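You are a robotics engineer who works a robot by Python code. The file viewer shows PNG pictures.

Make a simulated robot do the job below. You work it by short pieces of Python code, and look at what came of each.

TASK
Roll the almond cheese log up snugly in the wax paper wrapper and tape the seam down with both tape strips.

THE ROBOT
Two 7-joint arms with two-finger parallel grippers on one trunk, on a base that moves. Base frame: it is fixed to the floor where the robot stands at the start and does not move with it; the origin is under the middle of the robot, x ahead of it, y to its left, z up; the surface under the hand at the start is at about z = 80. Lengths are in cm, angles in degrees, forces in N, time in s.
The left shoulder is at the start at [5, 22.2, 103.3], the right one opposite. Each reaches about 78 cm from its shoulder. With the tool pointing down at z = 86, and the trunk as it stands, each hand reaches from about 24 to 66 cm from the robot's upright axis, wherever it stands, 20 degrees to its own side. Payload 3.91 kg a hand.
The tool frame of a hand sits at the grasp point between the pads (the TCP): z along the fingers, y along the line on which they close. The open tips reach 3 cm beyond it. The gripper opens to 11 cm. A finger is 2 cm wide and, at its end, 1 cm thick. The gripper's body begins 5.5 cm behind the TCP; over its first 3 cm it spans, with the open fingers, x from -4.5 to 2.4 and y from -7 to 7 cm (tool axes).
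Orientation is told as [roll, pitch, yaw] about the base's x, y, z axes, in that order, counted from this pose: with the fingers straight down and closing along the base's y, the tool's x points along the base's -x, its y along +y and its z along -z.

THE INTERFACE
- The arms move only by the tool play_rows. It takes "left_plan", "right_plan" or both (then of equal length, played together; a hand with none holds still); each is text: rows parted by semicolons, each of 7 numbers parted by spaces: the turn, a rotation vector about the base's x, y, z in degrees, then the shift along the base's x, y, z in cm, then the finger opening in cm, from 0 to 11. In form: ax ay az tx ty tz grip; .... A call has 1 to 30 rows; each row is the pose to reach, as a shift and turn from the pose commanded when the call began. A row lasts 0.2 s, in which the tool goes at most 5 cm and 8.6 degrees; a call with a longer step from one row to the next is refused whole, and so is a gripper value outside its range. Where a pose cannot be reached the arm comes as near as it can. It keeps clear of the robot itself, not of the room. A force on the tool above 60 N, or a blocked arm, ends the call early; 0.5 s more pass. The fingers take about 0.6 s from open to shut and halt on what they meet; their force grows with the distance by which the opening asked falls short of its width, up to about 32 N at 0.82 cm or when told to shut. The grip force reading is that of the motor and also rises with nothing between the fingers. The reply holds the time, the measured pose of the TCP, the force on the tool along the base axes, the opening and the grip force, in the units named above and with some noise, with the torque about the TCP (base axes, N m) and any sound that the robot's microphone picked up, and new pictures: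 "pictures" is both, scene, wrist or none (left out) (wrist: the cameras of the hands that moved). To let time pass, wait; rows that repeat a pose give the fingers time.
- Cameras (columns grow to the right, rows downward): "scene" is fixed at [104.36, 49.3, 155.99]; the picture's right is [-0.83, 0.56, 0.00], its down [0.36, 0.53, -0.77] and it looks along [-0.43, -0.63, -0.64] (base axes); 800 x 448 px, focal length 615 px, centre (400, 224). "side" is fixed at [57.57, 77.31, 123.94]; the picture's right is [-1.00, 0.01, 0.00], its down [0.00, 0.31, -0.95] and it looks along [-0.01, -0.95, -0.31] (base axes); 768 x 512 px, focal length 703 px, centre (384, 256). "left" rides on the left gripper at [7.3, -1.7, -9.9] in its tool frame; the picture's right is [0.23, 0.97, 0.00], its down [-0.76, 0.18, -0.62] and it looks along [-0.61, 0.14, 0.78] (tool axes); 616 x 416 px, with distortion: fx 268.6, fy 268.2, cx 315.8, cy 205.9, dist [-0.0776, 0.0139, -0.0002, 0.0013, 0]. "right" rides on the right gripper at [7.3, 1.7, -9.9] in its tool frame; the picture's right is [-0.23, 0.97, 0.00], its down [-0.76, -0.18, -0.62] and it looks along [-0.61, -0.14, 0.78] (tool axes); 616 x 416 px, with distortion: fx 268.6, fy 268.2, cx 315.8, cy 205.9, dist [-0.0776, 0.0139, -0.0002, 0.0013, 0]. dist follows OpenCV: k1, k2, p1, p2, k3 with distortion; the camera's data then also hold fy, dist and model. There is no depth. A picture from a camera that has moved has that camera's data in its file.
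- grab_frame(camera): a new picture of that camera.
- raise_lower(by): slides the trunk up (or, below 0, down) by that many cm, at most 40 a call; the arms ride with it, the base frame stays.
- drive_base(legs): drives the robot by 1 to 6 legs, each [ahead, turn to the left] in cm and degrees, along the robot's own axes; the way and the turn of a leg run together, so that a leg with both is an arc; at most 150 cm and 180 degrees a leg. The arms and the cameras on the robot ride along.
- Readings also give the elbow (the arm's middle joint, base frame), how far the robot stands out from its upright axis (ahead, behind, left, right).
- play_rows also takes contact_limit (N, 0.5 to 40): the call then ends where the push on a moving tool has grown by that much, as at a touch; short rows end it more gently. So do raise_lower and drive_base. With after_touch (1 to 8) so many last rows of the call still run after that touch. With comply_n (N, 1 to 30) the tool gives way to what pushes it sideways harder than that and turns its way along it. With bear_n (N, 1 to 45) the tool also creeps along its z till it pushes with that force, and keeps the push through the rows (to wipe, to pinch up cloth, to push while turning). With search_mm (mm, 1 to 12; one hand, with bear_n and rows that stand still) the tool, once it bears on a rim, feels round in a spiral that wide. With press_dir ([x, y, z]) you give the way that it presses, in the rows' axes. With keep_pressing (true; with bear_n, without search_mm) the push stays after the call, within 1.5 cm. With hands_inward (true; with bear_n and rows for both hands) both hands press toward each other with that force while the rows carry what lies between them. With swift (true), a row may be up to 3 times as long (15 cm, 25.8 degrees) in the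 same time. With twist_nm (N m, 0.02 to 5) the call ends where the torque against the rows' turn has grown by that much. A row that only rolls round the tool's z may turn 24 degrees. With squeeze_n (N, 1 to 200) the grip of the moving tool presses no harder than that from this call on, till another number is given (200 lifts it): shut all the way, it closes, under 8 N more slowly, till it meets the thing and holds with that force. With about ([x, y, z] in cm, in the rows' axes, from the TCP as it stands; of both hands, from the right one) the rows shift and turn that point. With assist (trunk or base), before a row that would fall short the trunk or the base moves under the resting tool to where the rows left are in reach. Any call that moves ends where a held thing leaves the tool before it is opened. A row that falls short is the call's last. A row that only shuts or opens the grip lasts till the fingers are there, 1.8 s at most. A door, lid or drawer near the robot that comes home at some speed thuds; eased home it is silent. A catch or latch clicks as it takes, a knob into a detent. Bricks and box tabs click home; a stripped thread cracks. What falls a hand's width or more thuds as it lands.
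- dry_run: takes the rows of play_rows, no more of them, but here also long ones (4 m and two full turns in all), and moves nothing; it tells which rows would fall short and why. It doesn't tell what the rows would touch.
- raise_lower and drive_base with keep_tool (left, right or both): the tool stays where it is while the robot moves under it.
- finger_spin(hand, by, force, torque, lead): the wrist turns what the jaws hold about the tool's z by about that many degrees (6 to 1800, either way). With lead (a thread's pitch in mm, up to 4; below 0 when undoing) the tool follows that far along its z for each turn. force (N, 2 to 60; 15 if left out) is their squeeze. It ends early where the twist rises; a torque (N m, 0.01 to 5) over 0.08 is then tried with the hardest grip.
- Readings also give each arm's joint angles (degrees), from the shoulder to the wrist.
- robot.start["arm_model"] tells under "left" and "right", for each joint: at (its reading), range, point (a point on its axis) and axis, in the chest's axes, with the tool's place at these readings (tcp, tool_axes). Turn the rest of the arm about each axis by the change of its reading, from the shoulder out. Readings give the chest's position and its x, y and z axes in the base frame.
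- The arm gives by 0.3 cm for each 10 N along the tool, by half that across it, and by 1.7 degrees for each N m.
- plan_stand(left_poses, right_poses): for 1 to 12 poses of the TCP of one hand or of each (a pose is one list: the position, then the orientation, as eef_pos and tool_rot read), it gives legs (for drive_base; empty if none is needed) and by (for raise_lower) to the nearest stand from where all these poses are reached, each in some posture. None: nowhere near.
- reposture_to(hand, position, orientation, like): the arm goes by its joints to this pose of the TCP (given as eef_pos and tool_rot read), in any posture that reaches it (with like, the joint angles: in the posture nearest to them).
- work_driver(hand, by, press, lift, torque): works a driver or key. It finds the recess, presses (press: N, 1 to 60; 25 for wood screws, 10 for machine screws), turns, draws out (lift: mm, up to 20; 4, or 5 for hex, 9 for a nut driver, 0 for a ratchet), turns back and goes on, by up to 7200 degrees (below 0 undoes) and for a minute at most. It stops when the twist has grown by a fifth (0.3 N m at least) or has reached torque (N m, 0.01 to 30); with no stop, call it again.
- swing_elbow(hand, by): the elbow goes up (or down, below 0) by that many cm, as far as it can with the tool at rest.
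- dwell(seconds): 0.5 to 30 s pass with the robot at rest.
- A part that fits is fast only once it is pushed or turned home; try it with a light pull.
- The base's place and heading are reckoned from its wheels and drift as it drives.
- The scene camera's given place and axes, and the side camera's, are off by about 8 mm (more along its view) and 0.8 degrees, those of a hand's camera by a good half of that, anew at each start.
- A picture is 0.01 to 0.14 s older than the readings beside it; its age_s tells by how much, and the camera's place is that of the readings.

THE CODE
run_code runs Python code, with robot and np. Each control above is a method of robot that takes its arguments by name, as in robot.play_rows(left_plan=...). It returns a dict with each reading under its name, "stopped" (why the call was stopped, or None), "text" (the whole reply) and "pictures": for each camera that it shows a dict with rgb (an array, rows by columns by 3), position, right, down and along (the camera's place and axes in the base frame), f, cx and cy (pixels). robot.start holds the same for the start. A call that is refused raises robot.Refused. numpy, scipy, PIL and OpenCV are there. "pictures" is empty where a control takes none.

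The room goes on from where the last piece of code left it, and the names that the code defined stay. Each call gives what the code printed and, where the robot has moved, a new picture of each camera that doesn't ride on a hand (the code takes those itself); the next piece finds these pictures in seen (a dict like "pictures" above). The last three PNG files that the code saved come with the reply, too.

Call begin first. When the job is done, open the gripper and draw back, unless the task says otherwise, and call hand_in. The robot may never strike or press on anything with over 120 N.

Request:
begin()

```text
The code runs in /workdir/runs/start0.
clock: 0.0
left_eef_pos: [47.63, 26.39, 112.16]
left_tool_rot: [0.0, 0.0, 0.0]
left_wrist_force: [0.0, -0.1, -0.2]
left_ft_torque: [-0.01, -0.03, 0.02]
left_finger_gap: 11.01
left_grip_force: 0.0
left_joint angles: [127.4, 37.2, -97.9, 66.7, -67.6, 115.2, -147.5]
left_elbow: [24.88, 38.6, 118.33]
right_eef_pos: [36.92, -16.32, 112.69]
right_tool_rot: [0.1, -0.1, -0.1]
right_wrist_force: [-0.1, -0.8, 0.2]
right_ft_torque: [-0.01, -0.01, 0.01]
right_finger_gap: 10.99
right_grip_force: 0.1
right_joint angles: [127.2, 37.7, -83.8, 93.3, -56.2, 115.2, -114.9]
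right_elbow: [24.53, -38.86, 118.11]
trunk travel left (down, up): [-27.5, 20.7]
robot x, y, heading: [0.04, -0.19, -0.0]
stands out: [52.4, 29.3, 45.1, 45.3]
chest position: [-0.06, 0.01, 103.3]
chest axes: [[1.0, 0.0, 0.0], [0.0, 1.0, 0.0], [0.0, 0.0, 1.0]]
at 0 s; pictures: scene, side
```

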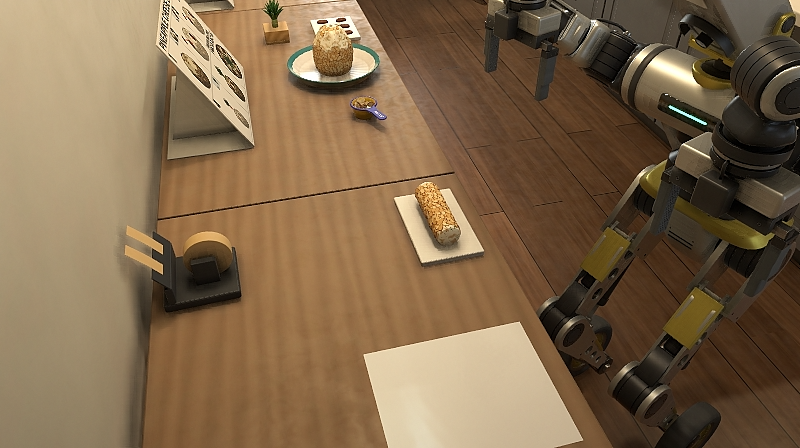

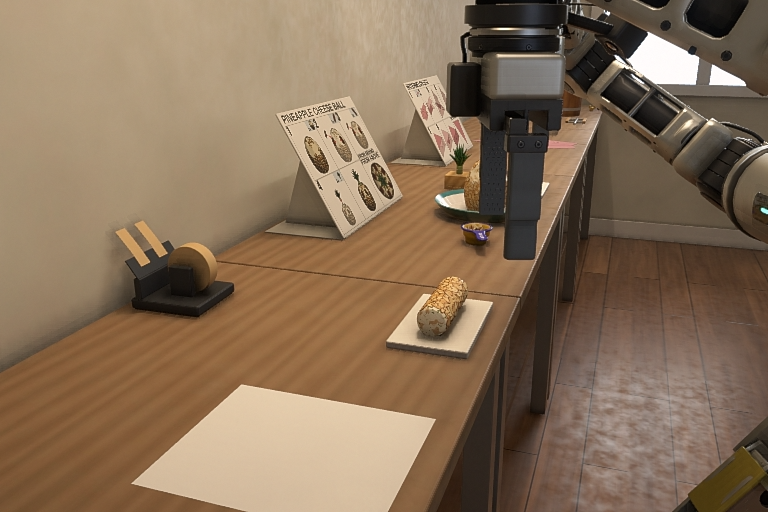

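```python
from PIL import Image
print(robot.start.keys())
print(robot.start['arm_model'])
for c in ['left','right']:
    r=robot.grab_frame(camera=c)
    p=r['pictures'][c]
    print({k:v for k,v in p.items() if k!='rgb'})
    Image.fromarray(p['rgb']).resize((1232,832),Image.LANCZOS).save(c+'.png')
for c,p in robot.start['pictures'].items():
    print(c,{k:v for k,v in p.items() if k!='rgb'})
```

```text
dict_keys(['stopped', 'text', 'clock', 'left_eef_pos', 'left_tool_rot', 'left_wrist_force', 'left_ft_torque', 'left_finger_gap', 'left_grip_force', 'left_joint angles', 'left_elbow', 'right_eef_pos', 'right_tool_rot', 'right_wrist_force', 'right_ft_torque', 'right_finger_gap', 'right_grip_force', 'right_joint angles', 'right_elbow', 'trunk travel left (down, up)', 'robot x, y, heading', 'stands out', 'chest position', 'chest axes', 'pictures', 'arm_model'])
{'left': {'at': [127.43, 37.18, -97.93, 66.67, -67.64, 115.16, -147.53], 'range': [[-66.0, 170.0], [-23.0, 147.0], [-147.0, 147.0], [2.0, 144.0], [-164.0, 164.0], [-115.0, 115.0], [-172.0, 172.0]], 'point': [[5.0, 15.78, 0.0], [5.0, 22.22, 0.0], [10.65, 27.62, 4.32], [24.95, 38.63, 14.92], [32.71, 35.89, 19.53], [47.67, 26.39, 27.85], [47.67, 26.39, 22.35]], 'axis': [[0.0, -1.0, 0.0], [-0.6078, 0.0, 0.7941], [-0.6327, -0.6043, -0.4842], [0.5357, 0.1099, -0.8372], [-0.764, 0.4853, -0.4252], [0.5364, 0.844, -0.0004], [0.0002, 0.0004, 1.0]], 'slides': [False, False, False, False, False, False, False], 'tcp': [47.67, 26.38, 8.85], 'tool_axes': [[-1.0, -0.0006, 0.0002], [-0.0006, 1.0, -0.0004], [-0.0002, -0.0004, -1.0]]}, 'right': {'at': [127.16, 37.65, -83.76, 93.29, -56.2, 115.16, -114.91], 'range': [[-66.0, 170.0], [-23.0, 147.0], [-147.0, 147.0], [2.0, 144.0], [-164.0, 164.0], [-115.0, 115.0], [-172.0, 172.0]], 'point':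 [[5.0, -15.78, 0.0], [5.0, -22.22, 0.0], [10.63, -27.68, 4.27], [24.61, -38.83, 15.14], [29.44, -32.39, 20.06], [36.91, -16.32, 28.39], [36.91, -16.32, 22.89]], 'axis': [[0.0, -1.0, 0.0], [0.604, 0.0, -0.797], [0.631, -0.6109, 0.4782], [-0.6534, -0.086, 0.7522], [0.3814, 0.8208, 0.4252], [-0.9069, 0.4214, 0.0001], [-0.0001, 0.0001, -1.0]], 'slides': [False, False, False, False, False, False, False], 'tcp': [36.91, -16.32, 9.39], 'tool_axes': [[-1.0, 0.0002, 0.0001], [0.0002, 1.0, 0.0001], [-0.0001, 0.0001, -1.0]]}}
{'position': array([ 40.39,  24.72, 121.92]), 'right': array([-2.281e-01,  9.736e-01, -5.000e-04]), 'down': array([0.7615, 0.1787, 0.6231]), 'along': array([ 0.6067,  0.1418, -0.7822]), 'f': 268.6, 'cx': 315.8, 'cy': 205.9, 'fy': 268.2, 'dist': array([-0.0776,  0.0139, -0.0002,  0.0013,  0.    ]), 'model': 'radial', 'age_s': 0.037}
{'position': array([ 29.43, -14.67, 122.64]), 'right': array([ 2.263e-01,  9.741e-01, -4.000e-04]), 'down': array([ 0.7615, -0.1766,  0.6237]), 'along': array([ 0.6073, -0.1415, -0.7817]), 'f': 268.6, 'cx': 315.8, 'cy': 205.9, 'fy': 268.2, 'dist': array([-0.0776,  0.0139, -0.0002,  0.0013,  0.    ]), 'model': 'radial', 'age_s': 0.046}
scene {'position': array([104.36,  49.3 , 155.99]), 'right': array([-0.826 ,  0.5637,  0.    ]), 'down': array([ 0.3625,  0.5312, -0.7658]), 'along': array([-0.4317, -0.6325, -0.6431]), 'f': 615.4, 'cx': 400.0, 'cy': 224.0, 'age_s': 0.076}
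right {'position': array([ 29.43, -14.67, 122.64]), 'right': array([ 2.263e-01,  9.741e-01, -4.000e-04]), 'down': array([ 0.7615, -0.1766,  0.6237]), 'along': array([ 0.6073, -0.1415, -0.7817]), 'f': 268.6, 'cx': 315.8, 'cy': 205.9, 'fy': 268.2, 'dist': array([-0.0776,  0.0139, -0.0002,  0.0013,  0.    ]), 'model': 'radial', 'age_s': 0.046}
left {'position': array([ 40.39,  24.72, 121.92]), 'right': array([-2.281e-01,  9.736e-01, -5.000e-04]), 'down': array([0.7615, 0.1787, 0.6231]), 'along': array([ 0.6067,  0.1418, -0.7822]), 'f': 268.6, 'cx': 315.8, 'cy': 205.9, 'fy': 268.2, 'dist': array([-0.0776,  0.0139, -0.0002,  0.0013,  0.    ]), 'model': 'radial', 'age_s': 0.037}
side {'position': array([ 57.57,  77.31, 123.94]), 'right': array([-1.    ,  0.0084,  0.    ]), 'down': array([ 0.0026,  0.3127, -0.9499]), 'along': array([-0.008 , -0.9498, -0.3127]), 'f': 703.4, 'cx': 384.0, 'cy': 256.0, 'age_s': 0.098}
at 0 s; pictures: left.png, right.png
```

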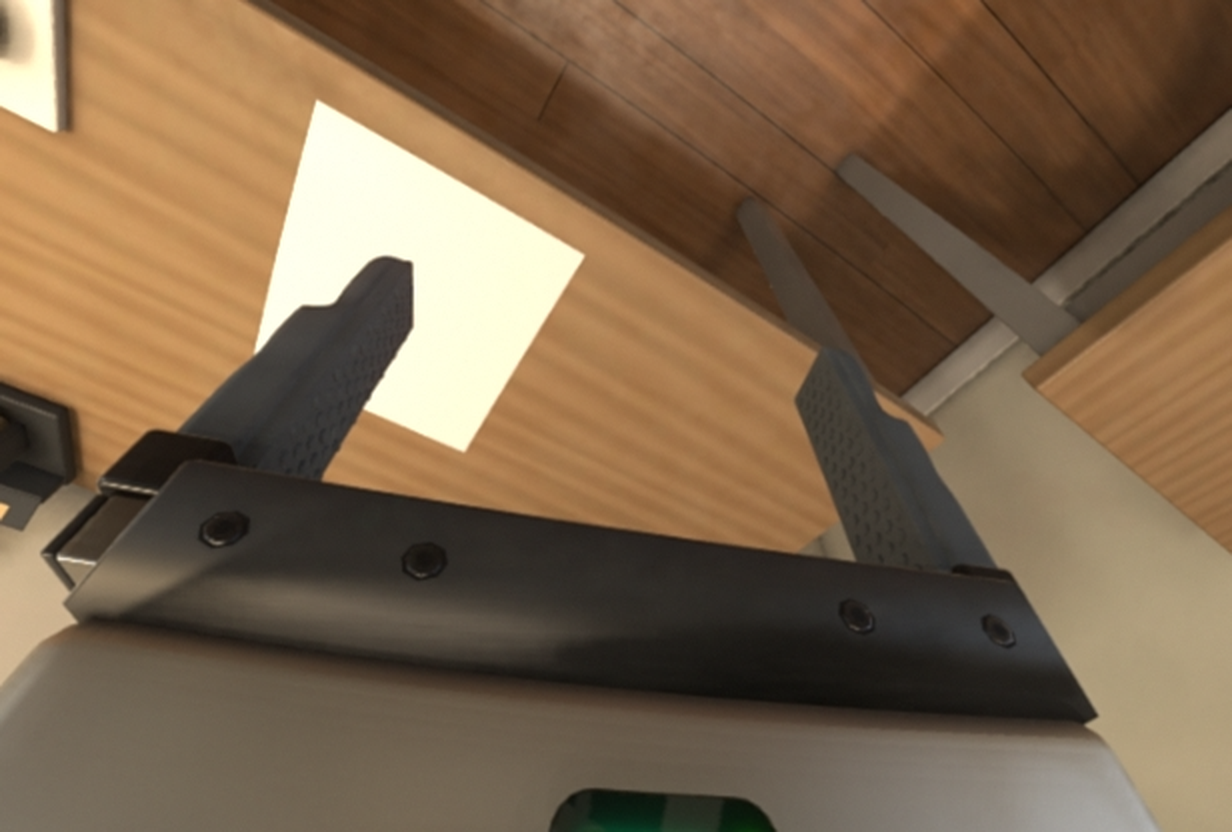

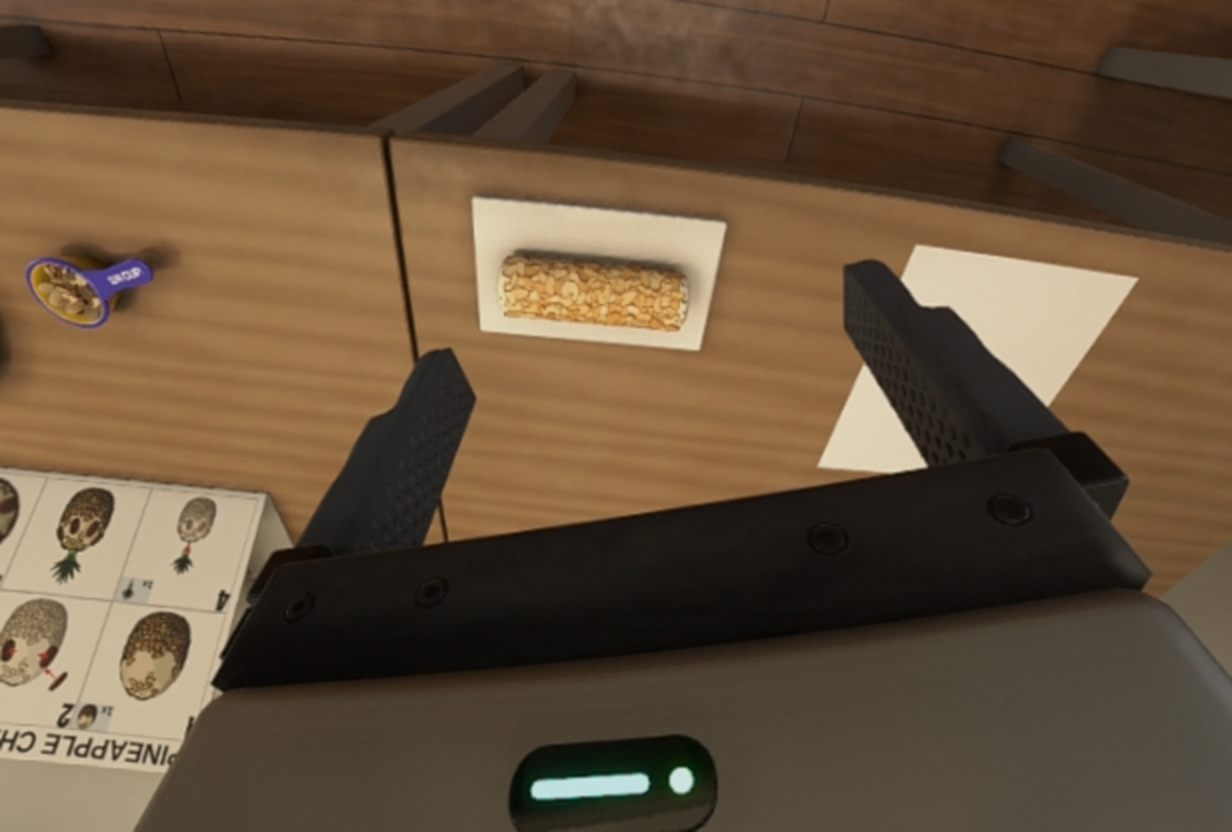

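```python
import cv2, numpy as np, time
from scipy.spatial.transform import Rotation as Rot
np.set_printoptions(precision=2,suppress=True,linewidth=150)
def Kd(p):
    K=np.array([[p['f'],0,p['cx']],[0,p.get('fy',p['f']),p['cy']],[0,0,1.]])
    d=np.array(p.get('dist',np.zeros(5)),float)
    return K,d
def camR(p): return np.array([p['right'],p['down'],p['along']],float)
def ray(p,u,v):
    K,d=Kd(p)
    n=cv2.undistortPointsIter(np.array([[[u,v]]],float),K,d,None,None,(3,100,1e-9))[0,0]
    r=camR(p).T@np.array([n[0],n[1],1.]); return np.array(p['position'],float), r/np.linalg.norm(r)
def onz(p,u,v,z):
    o,r=ray(p,u,v); return o+r*(z-o[2])/r[2]
def proj(p,P):
    P=np.atleast_2d(np.array(P,float)); K,d=Kd(p)
    X=(P-np.array(p['position']))@camR(p).T
    uv,_=cv2.projectPoints(X,np.zeros(3),np.zeros(3),K,d); return uv[:,0]
def tri(*obs):
    A=np.zeros((3,3));b=np.zeros(3);rs=[]
    for p,u,v in obs:
        o,r=ray(p,u,v);M=np.eye(3)-np.outer(r,r);A+=M;b+=M@o;rs.append((o,M))
    X=np.linalg.solve(A,b); return X,[round(float(np.linalg.norm(M@(X-o))),2) for o,M in rs]
def grab(c): return robot.grab_frame(camera=c)['pictures'][c]
def crop(p,box,s,name):
    im=Image.fromarray(p['rgb']).crop(box); im.resize((int(im.width*s),int(im.height*s)),Image.LANCZOS).save(name)
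S0=robot.start['pictures']
sc,sd,L0,R0=S0['scene'],S0['side'],S0['left'],S0['right']
print('paper near-right',tri((sc,520,322),(sd,435,419),(L0,158.5,50),(R0,458,122)))
print('paper far-right',tri((sc,364,354),(sd,242,384),(R0,409,233)))
print('paper near-left',tri((sc,583,440),(L0,292,128),(R0,569,139)))
print('paper far-left',tri((sd,131,483),(L0,233,226)))
print('board', tri((sc,484,251),(sd,467,353),(R0,363,111)), tri((sc,421,263),(sd,387,342),(R0,350,175)),tri((sc,450,189),(sd,493,302),(R0,236,98)))
print('tape', tri((sc,127,232),(sd,118,231)), tri((sc,129,228),(sd,138,223)), tri((sc,126,252),(sd,118,231)))
crop(sc,(100,200,280,330),6,'a.png'); crop(sd,(90,200,270,330),6,'b.png')
```

```text
paper near-right (array([50.72,  4.74, 79.66]), [0.75, 0.28, 0.68, 0.07])
paper far-right (array([75.19, -3.63, 79.67]), [0.39, 0.3, 0.18])
paper near-left (array([58.14, 25.43, 79.47]), [0.48, 0.6, 0.18])
paper far-left (array([82.85, 16.2 , 79.5 ]), [0.02, 0.02])
board (array([ 45.25, -10.54,  80.54]), [0.39, 0.34, 0.19]) (array([ 56.46, -14.39,  80.52]), [0.35, 0.27, 0.13]) (array([ 38.7 , -29.17,  80.54]), [0.59, 0.4, 0.3])
tape (array([ 99.34, -34.07,  92.64]), [1.22, 1.22]) (array([ 97.91, -36.95,  92.27]), [0.0, 0.0]) (array([ 99.71, -31.91,  92.16]), [0.25, 0.25])
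at 0 s; pictures: a.png, b.png
```

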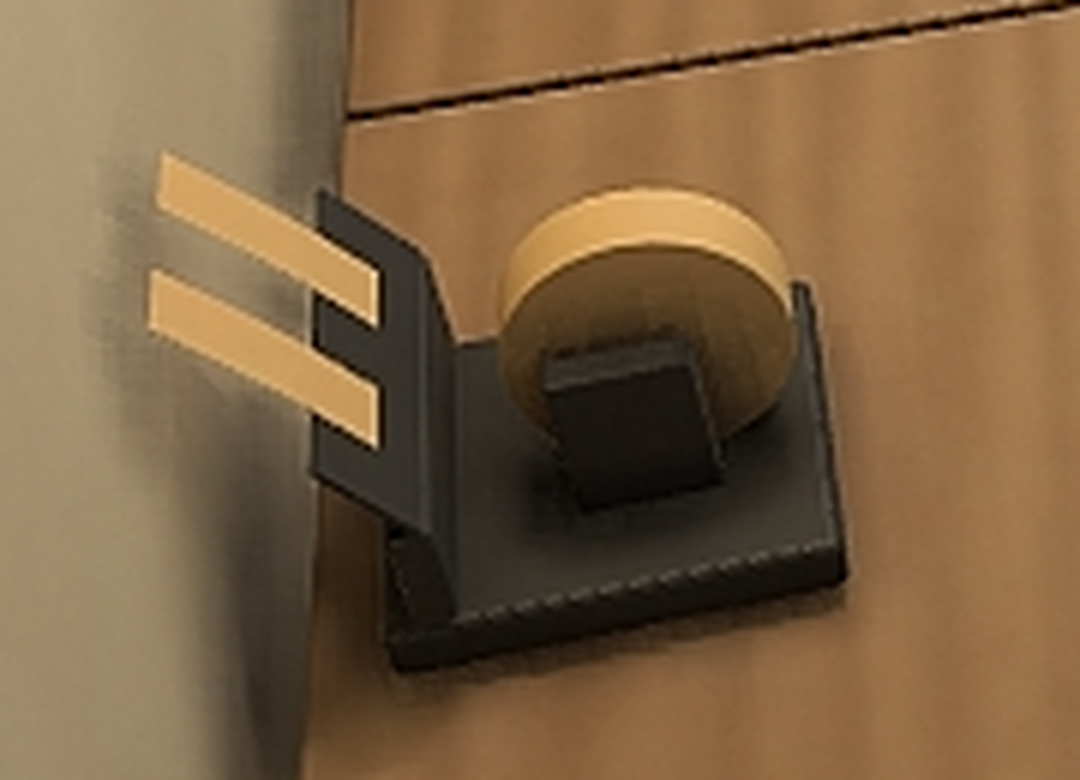

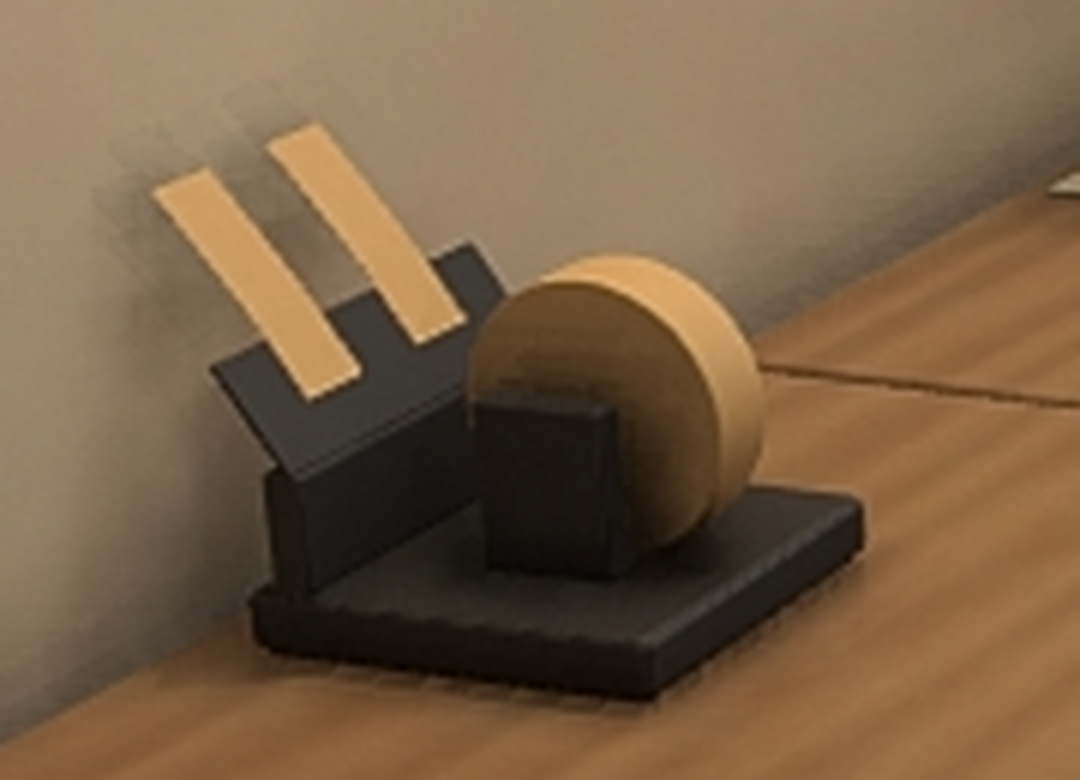

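```python
TH=-19.3
def Rz(a): return Rot.from_euler('z',a,degrees=True).as_matrix()
RT=Rz(TH)
def T(P): return np.array(P,float)@RT   # base -> table coords
def B(P): return np.array(P,float)@RT.T
def c6(x,y,ox,oy,s=6): return (ox+(x+.5)/s-.5,oy+(y+.5)/s-.5)
def pr(n,a,b):
    X,e=tri((sc,*c6(*a,100,200)),(sd,*c6(*b,90,200))); print(n,T(X),e); return X
pr('s1 top L',(149,328),(153,192));pr('s1 top R',(152,270),(207,167))
pr('s1 bot L',(378,448),(309,400));pr('s1 bot R',(378,390),(361,373))
pr('s2 top L',(156,207),(267,146));pr('s2 top R',(161,152),(318,122))
pr('s2 bot L',(378,329),(418,345));pr('s2 bot R',(378,272),(467,320))
pr('plate top L',(311,474),(210,369));pr('plate top R',(320,189),(470,243));pr('plate bot L',(421,532),(294,478))
pr('base bot front L',(848,581),(655,697));pr('base bot back L',(396,670),(256,645))
for n,P in dict(nr=[50.72,4.74,79.66],fr=[75.19,-3.63,79.67],nl=[58.14,25.43,79.47],fl=[82.85,16.2,79.5]).items(): print(n,T(P))
for uv in [(455,174),(613,447),(160,219),(142,447),(165,100)]: print(uv,T(onz(sc,*uv,79.6)))
for uv in [(521,297),(437,510),(215,262),(0,372)]: print(uv,T(onz(sd,*uv,79.6)))
for uv in [(250,143),(343,152),(297,128),(297,163)]: print(uv,T(onz(R0,*uv,83)))
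crop(sc,(380,160,500,280),7,'a.png'); crop(sd,(380,260,510,370),7,'b.png')
```

```text
s1 top L [104.85   3.31  92.17] [0.26, 0.26]
s1 top R [104.9    1.04  92.23] [0.29, 0.29]
s1 bot L [100.55   3.32  86.77] [0.24, 0.24]
s1 bot R [100.6    1.01  86.78] [0.25, 0.25]
s2 top L [105.03  -1.68  92.1 ] [0.26, 0.26]
s2 top R [105.02  -3.91  92.21] [0.28, 0.28]
s2 bot L [100.66  -1.6   86.74] [0.28, 0.28]
s2 bot R [100.73  -4.02  86.75] [0.25, 0.25]
plate top L [101.81   5.5   88.22] [0.23, 0.23]
plate top R [101.99  -6.21  88.28] [0.25, 0.25]
plate bot L [99.75  5.26 85.3 ] [0.25, 0.25]
base bot front L [89.4   4.95 80.29] [0.28, 0.28]
base bot back L [101.58   5.26  80.33] [0.2, 0.2]
nr [46.3  21.24 79.66]
fr [72.16 21.43 79.67]
nl [46.47 43.22 79.47]
fl [72.84 42.67 79.5 ]
(455, 174) [ 42.98 -19.84  79.6 ]
(613, 447) [43.01 45.76 79.6 ]
(160, 219) [103.42 -20.41  79.6 ]
(142, 447) [104.35  29.31  79.6 ]
(165, 100) [103.59 -69.59  79.6 ]
(521, 297) [ 42.77 -21.81  79.6 ]
(437, 510) [42.21 36.78 79.6 ]
(215, 262) [102.44 -21.21  79.6 ]
(0, 372) [104.97  28.31  79.6 ]
(250, 143) [ 52.37 -12.61  83.  ]
(343, 152) [52.38  2.48 83.  ]
(297, 128) [49.08 -5.26 83.  ]
(297, 163) [55.24 -4.85 83.  ]
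at 0 s; pictures: a.png, b.png
```

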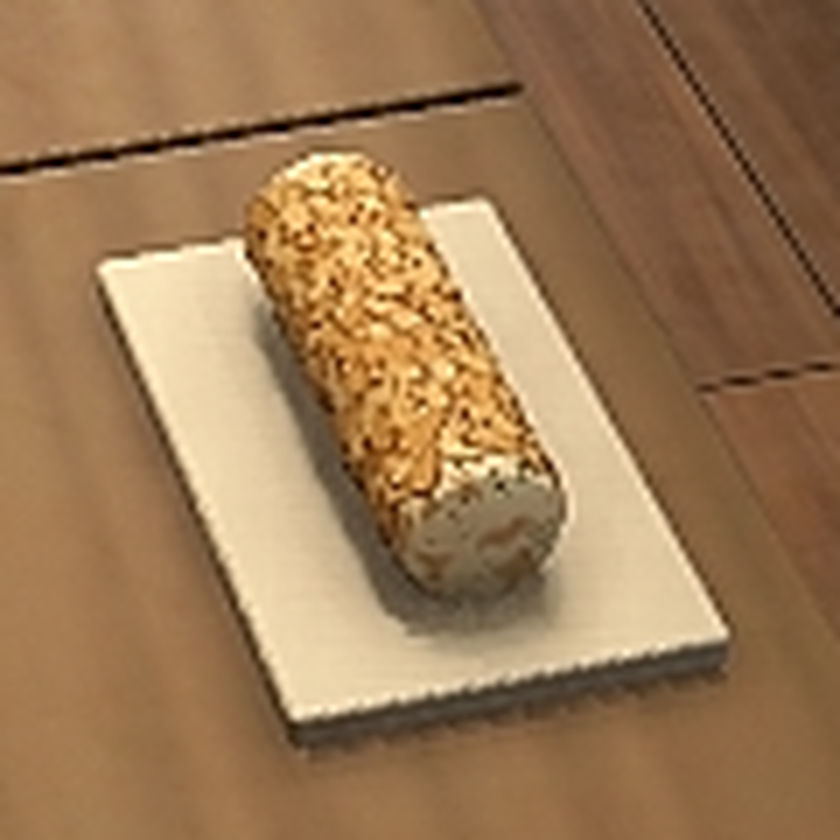

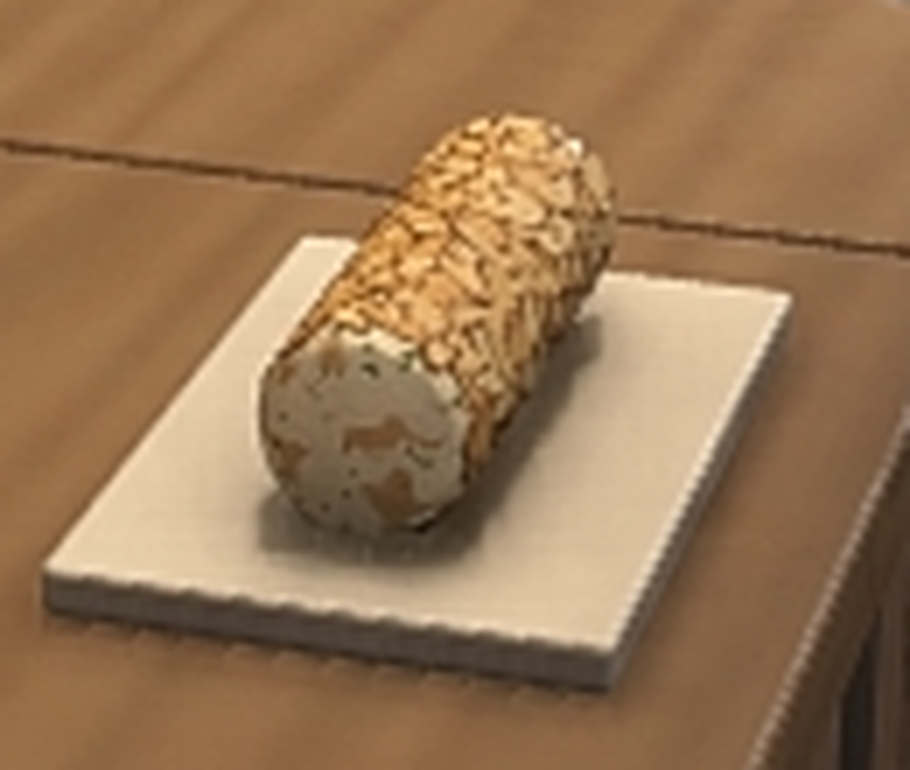

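```python
for uv,z in [((690,430),10),((590,345),10),((570,335),25),((640,395),25),((600,365),20)]: print(uv,onz(sc,*uv,z))
crop(L0,(330,60,616,330),4,'a.png')
crop(sd,(400,0,768,300),3,'b.png')
# wall/floor corner in left cam
print(T(onz(L0,460,205,0)), T(onz(L0,470,218,79.6)))
P=B([103.5,2.2,90.5])
for ori in ([0,0,TH+90],[0,0,TH-90],[0,-30,TH],[0,-60,TH]):
    try:
        r=robot.plan_stand(right_poses=[list(P)+ori]); print(ori,r['text'])
    except Exception as e: print(e)
```

```text
(690, 430) [-9.19 18.62 10.  ]
(590, 345) [ -8.85 -15.82  10.  ]
(570, 335) [  4.68 -14.58  25.  ]
(640, 395) [ 4.41  8.73 25.  ]
(600, 365) [ 1.84 -5.12 20.  ]
[ 65.59 160.22   0.  ] [43.46 84.38 79.6 ]
[0, 0, 70.7] legs: None
by: None
[0, 0, -109.3] legs: None
by: None
[0, -30, -19.3] legs: [[22.5, 0.0], [0.0, 60.0]]
by: 0.0
[0, -60, -19.3] legs: [[22.5, 0.0], [0.0, 30.0]]
by: 0.0
at 0 s; pictures: scene, side, a.png, b.png
```

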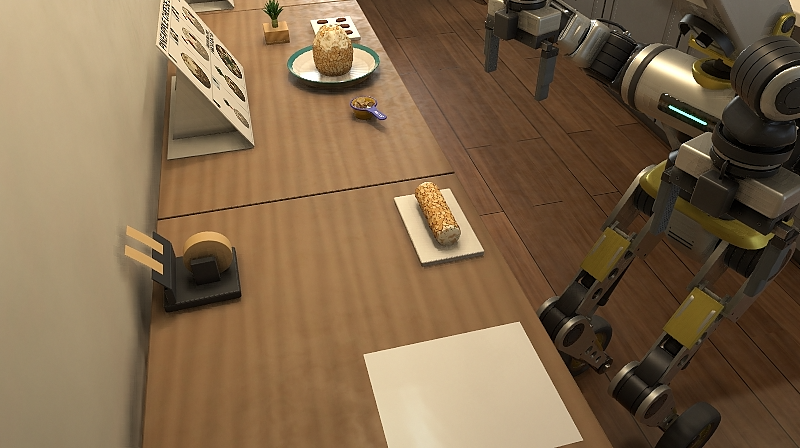

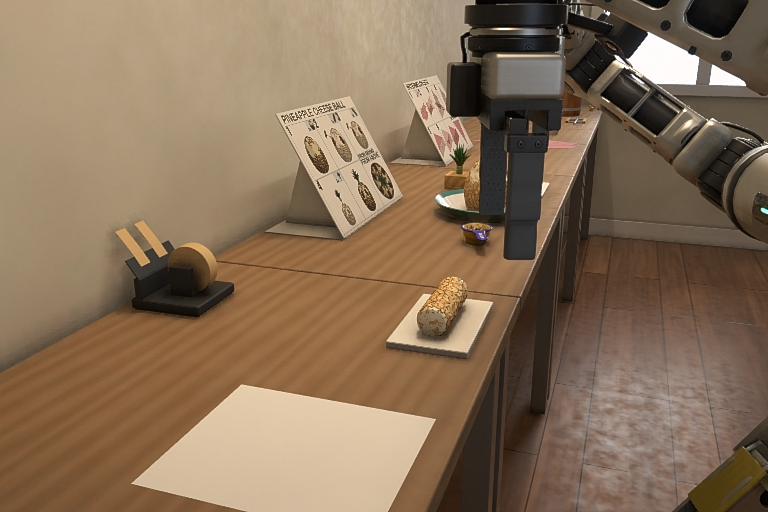

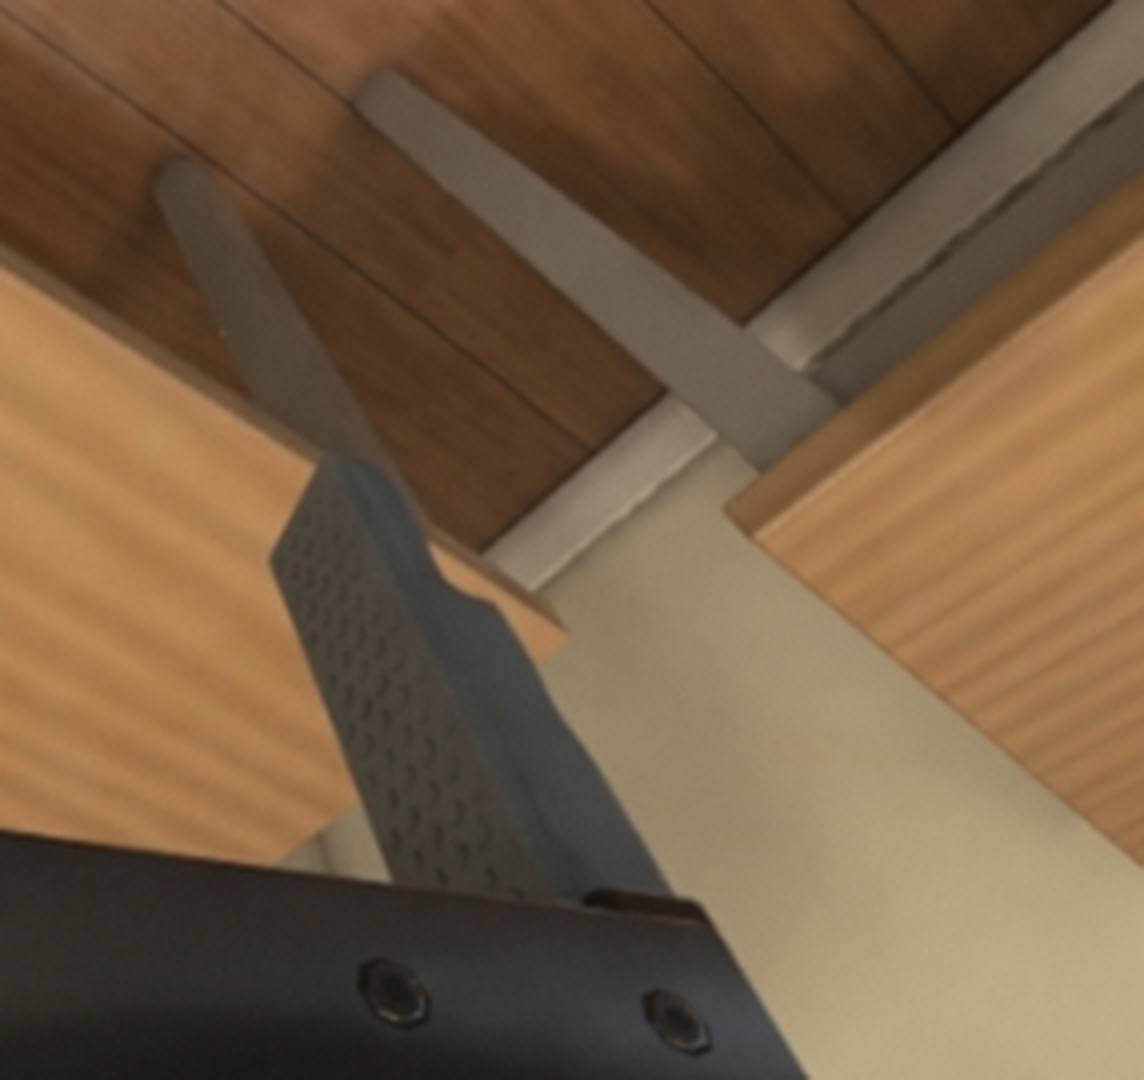

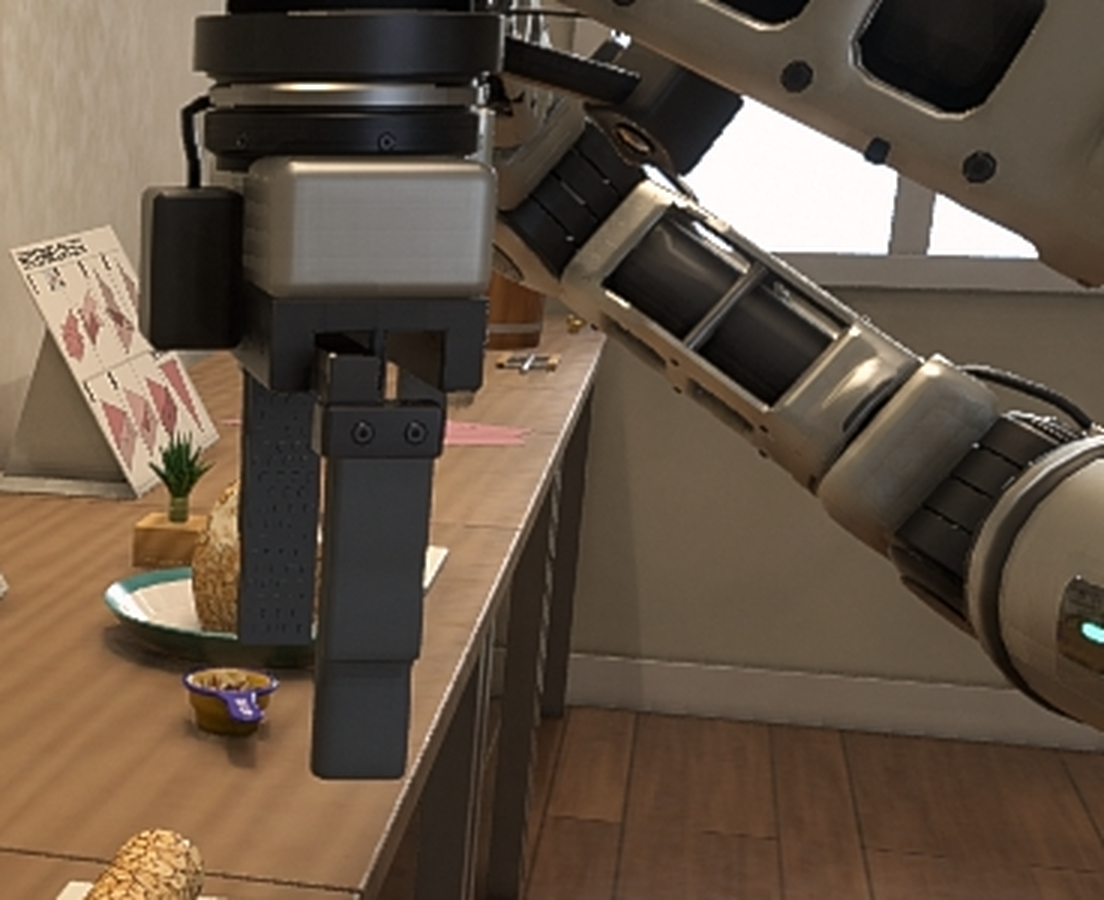

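```python
o,r=ray(L0,411,272); o,r=T(o),T(r); print('wall corner',o+r*(161.5-o[1])/r[1])
for uv in [(452,198),(500,152),(569,92)]: print(T(onz(L0,*uv,0)))
def show(r,keys=None):
    for k in ['stopped','clock','left_eef_pos','left_tool_rot','left_wrist_force','left_finger_gap','right_eef_pos','right_tool_rot','right_wrist_force','right_finger_gap','robot x, y, heading','stands out','chest position']:
        print(k,r.get(k))
r=robot.drive_base(legs=[[0,52],[30,0],[0,-52+TH]])
print(r['text'])
```

```text
wall corner [113.65 161.5   16.53]
[ 64.76 151.92   0.  ]
[ 30.8  149.78   0.  ]
[ -6.65 150.58   0.  ]
clock: 7.7
left_eef_pos: [72.09, 33.04, 112.12]
left_tool_rot: [0.0, 0.1, -18.9]
left_wrist_force: [-1.1, 0.0, 0.1]
left_ft_torque: [0.01, 0.01, 0.01]
left_finger_gap: 11.01
left_grip_force: 0.0
left_joint angles: [127.4, 37.2, -97.7, 66.7, -67.7, 115.3, -147.5]
left_elbow: [54.64, 51.9, 118.02]
right_eef_pos: [48.09, -3.87, 112.71]
right_tool_rot: [0.0, 0.0, -19.1]
right_wrist_force: [0.1, 0.8, -0.3]
right_ft_torque: [0.01, -0.01, 0.01]
right_finger_gap: 10.99
right_grip_force: 0.0
right_joint angles: [127.0, 37.7, -83.6, 93.3, -56.3, 115.2, -114.9]
right_elbow: [29.01, -21.16, 118.45]
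trunk travel left (down, up): [-27.5, 20.7]
robot x, y, heading: [18.45, 23.4, -19.1]
stands out: [52.4, 29.3, 45.0, 45.3]
chest position: [18.41, 23.6, 103.27]
chest axes: [[0.9454, -0.3261, 0.0], [0.3261, 0.9454, 0.0001], [0.0, -0.0001, 1.0]]
at 8 s; pictures: scene, side
```

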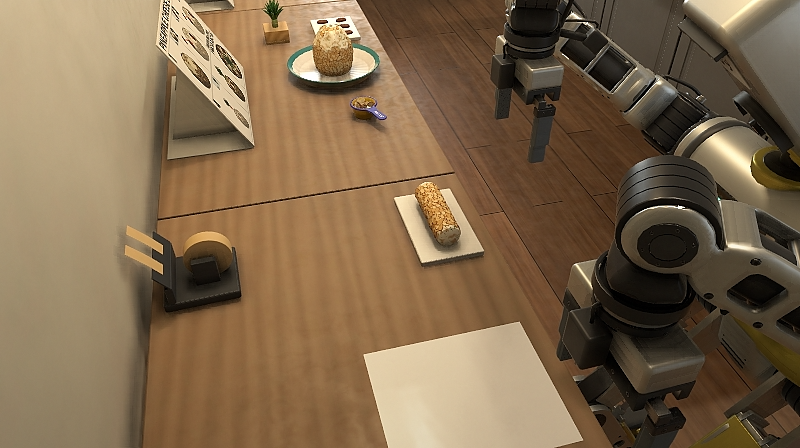

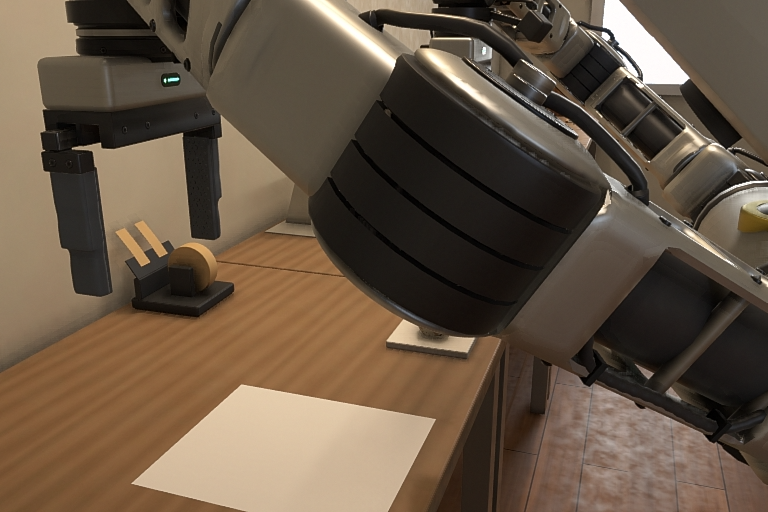

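```python
from scipy.spatial.transform import Slerp
RD=np.diag([-1.,1,-1])
ST={'r':r}
def Rx(a): return Rot.from_euler('x',a,degrees=True).as_matrix()
def Ry(a): return Rot.from_euler('y',a,degrees=True).as_matrix()
def upd(r):
    if r.get('left_eef_pos') is not None: ST['r']=r
    return r
def pose(h,r=None):
    r=r or ST['r']
    R=Rot.from_euler('xyz',r[h+'_tool_rot'],degrees=True).as_matrix()@RD
    return T(r[h+'_eef_pos']), RT.T@R
def ori(yaw=0,pitch=0,roll=0):
    # table frame: yaw first about vertical, then roll about u, then pitch about v
    return Ry(pitch)@Rx(roll)@Rz(yaw)@RD
def rpy(R): return list(Rot.from_matrix(RT@R@RD.T).as_euler('xyz',degrees=True))
G={'left':11.,'right':11.}
CMD={h:pose(h) for h in G}
def sync(h=None):
    for k in ([h] if h else G): CMD[k]=pose(k)
def interp(a,b,n):
    s=Slerp([0,1],Rot.from_matrix([a[1],b[1]]))
    return [(a[0]+(b[0]-a[0])*t,s(t).as_matrix(),a[2]+(b[2]-a[2])*t) for t in np.arange(1,n+1)/n]
def nsteps(a,b,v,w):
    return max(1,int(np.ceil(max(np.linalg.norm(b[0]-a[0])/v,np.degrees(Rot.from_matrix(b[1]@a[1].T).magnitude())/w)-1e-6)))
def txt(h,rows):
    p0,R0_=CMD[h];o=[]
    for p,R,g in rows:
        rv=B(Rot.from_matrix(R@R0_.T).as_rotvec(degrees=True)); d=B(p-p0)
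        o.append(' '.join('%.3f'%x for x in [*rv,*d,min(11,max(0,g))]))
    return '; '.join(o)
def stat(hs=('left','right')):
    r=ST['r']
    for h in hs:
        p,R=pose(h)
        print(h,'p',p,'z',R[:,2],'y',R[:,1],'F',T(r[h+'_wrist_force']),'gap',r[h+'_finger_gap'],'gf',r[h+'_grip_force'],'err',p-CMD[h][0],'q',np.round(r[h+'_joint angles']).astype(int))
def play(plans,quiet=False,**kw):
    n=len(next(iter(plans.values())))
    for i in range(0,n,30):
        a={h+'_plan':txt(h,rows[i:i+30]) for h,rows in plans.items()}
        r=upd(robot.play_rows(**a,**kw))
        for h,rows in plans.items():
            p,R,g=rows[i:i+30][-1]; CMD[h]=(p.copy(),R.copy()); G[h]=g
        if r['stopped'] or 'bear_n' in kw:
            for h in plans: sync(h)
        extra=[l for l in r['text'].split('\n') if not l.startswith(('clock','left_','right_','trunk','robot x','stands','chest'))]
        if extra and any(extra): print('NOTE',extra)
        if r['stopped']: print('STOPPED',r['stopped']); break
    if not quiet: stat(list(plans))
    return r
def path(h,wps,v=3.,w=7.):
    a=(CMD[h][0],CMD[h][1],G[h]);rows=[]
    for wp in wps:
        wp=list(wp)+[None]*(3-len(wp))
        b=(a[0] if wp[0] is None else np.array(wp[0],float),a[1] if wp[1] is None else wp[1],a[2] if wp[2] is None else wp[2])
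        rows+=interp(a,b,nsteps(a,b,v,w));a=b
    return rows
def go(h,p=None,R=None,g=None,v=3.,w=7.,**kw): return play({h:path(h,[(p,R,g)],v,w)},**kw)
def gow(h,wps,v=3.,w=7.,**kw): return play({h:path(h,wps,v,w)},**kw)
def rel(h,d,**kw): return go(h,CMD[h][0]+np.array(d,float),**kw)
def dry(h,wps):
    a=(CMD[h][0],CMD[h][1],G[h]);rows=[]
    for wp in wps:
        rows.append((np.array(wp[0],float),wp[1],G[h]))
    r=robot.dry_run(**{h+'_plan':txt(h,rows)}); print(r['text'])
def look(c,name=None,s=2,box=None):
    p=grab(c); crop(p,box or (0,0,p['rgb'].shape[1],p['rgb'].shape[0]),s,name or c+'.png'); return p
stat()
dry('right',[([52,-5,98],ori(-90)),([52,-5,84],ori(-90)),([52,10,92],ori(-90)),([48,32,92],ori(-90)),([48,32,83],ori(-90))])
dry('right',[([52,-5,98],ori(90)),([52,-5,84],ori(90)),([52,10,92],ori(90)),([48,32,92],ori(90)),([48,32,83],ori(90))])
```

```text
left p [ 57.12  55.01 112.12] z [-0. -0. -1.] y [-0.01  1.    0.  ] F [-1.04 -0.36  0.1 ] gap 11.01 gf 0.0 err [0. 0. 0.] q [ 127   37  -98   67  -68  115 -148]
right p [ 46.67  12.24 112.71] z [ 0.  0. -1.] y [-0.  1.  0.] F [-0.17  0.79 -0.3 ] gap 10.99 gf 0.0 err [0. 0. 0.] q [ 127   38  -84   93  -56  115 -115]
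every row is in reach
right hand would fall short: row 1, 2, 3, 4, 5 (row 1: joint 6, 7 at its end (1 is at the shoulder); short by 11.4 cm and 44.0 degrees; another posture of the arm reaches the last pose; with assist the robot looks for a place from which the rows are in reach)
at 8 s; pictures: scene, side
```

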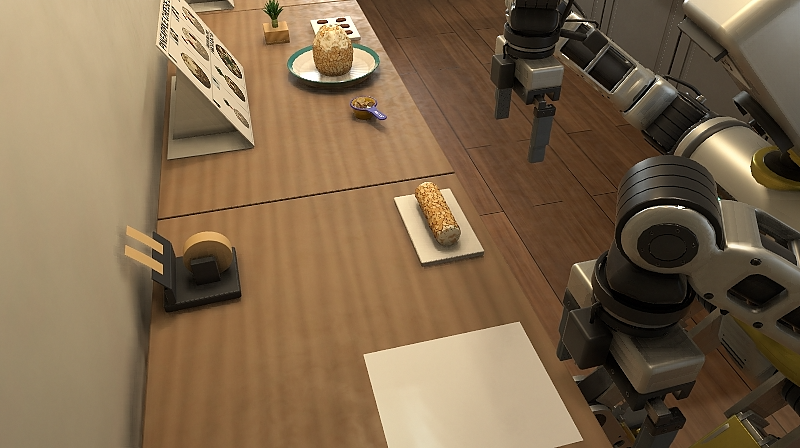

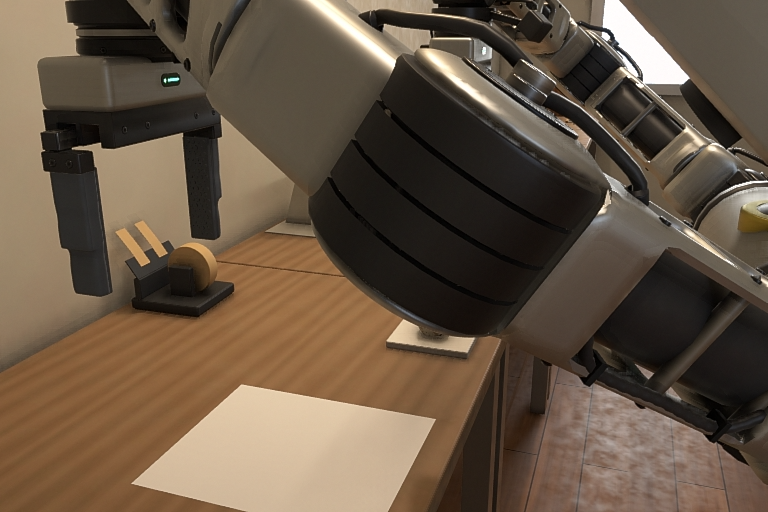

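```python
dry('right',[([70,14,103],ori(0,-35)),([76,12,100],ori(0,-45)),([72,-4,100],ori(0,-45))])
go('right',[70,14,103],ori(0,-35))
go('right',[76,12,100],ori(0,-45))
robot.dwell(seconds=0.5)
V1=look('right','a.png')
go('right',[72,-4,100],ori(0,-45))
robot.dwell(seconds=0.5)
V2=look('right','b.png')
```

```text
every row is in reach
NOTE ["right joints allow a turn about the tool's z of: [300.0, -40.0]"]
right p [ 69.94  13.93 102.88] z [ 0.57 -0.   -0.82] y [-0.  1. -0.] F [ 1.04  0.36 -0.5 ] gap 10.99 gf 0.0 err [-0.06 -0.07 -0.12] q [ 116   29 -100   80  -96   74 -128]
NOTE ["right joints allow a turn about the tool's z of: [330.0, -40.0]"]
right p [75.99 12.05 99.94] z [ 0.7   0.01 -0.71] y [-0.01  1.    0.  ] F [-0.54  0.02  0.6 ] gap 10.99 gf 0.1 err [-0.01  0.05 -0.06] q [ 110   29 -102   73 -106   61 -129]
NOTE ["right joints allow a turn about the tool's z of: [320.0, -30.0]"]
right p [71.97 -3.95 99.92] z [ 0.7   0.   -0.71] y [-0.01  1.   -0.  ] F [-0.51  0.25 -0.5 ] gap 10.99 gf 0.1 err [-0.03  0.05 -0.08] q [ 111   54 -101   84 -103   59 -144]
at 14 s; pictures: scene, side, a.png, b.png
```

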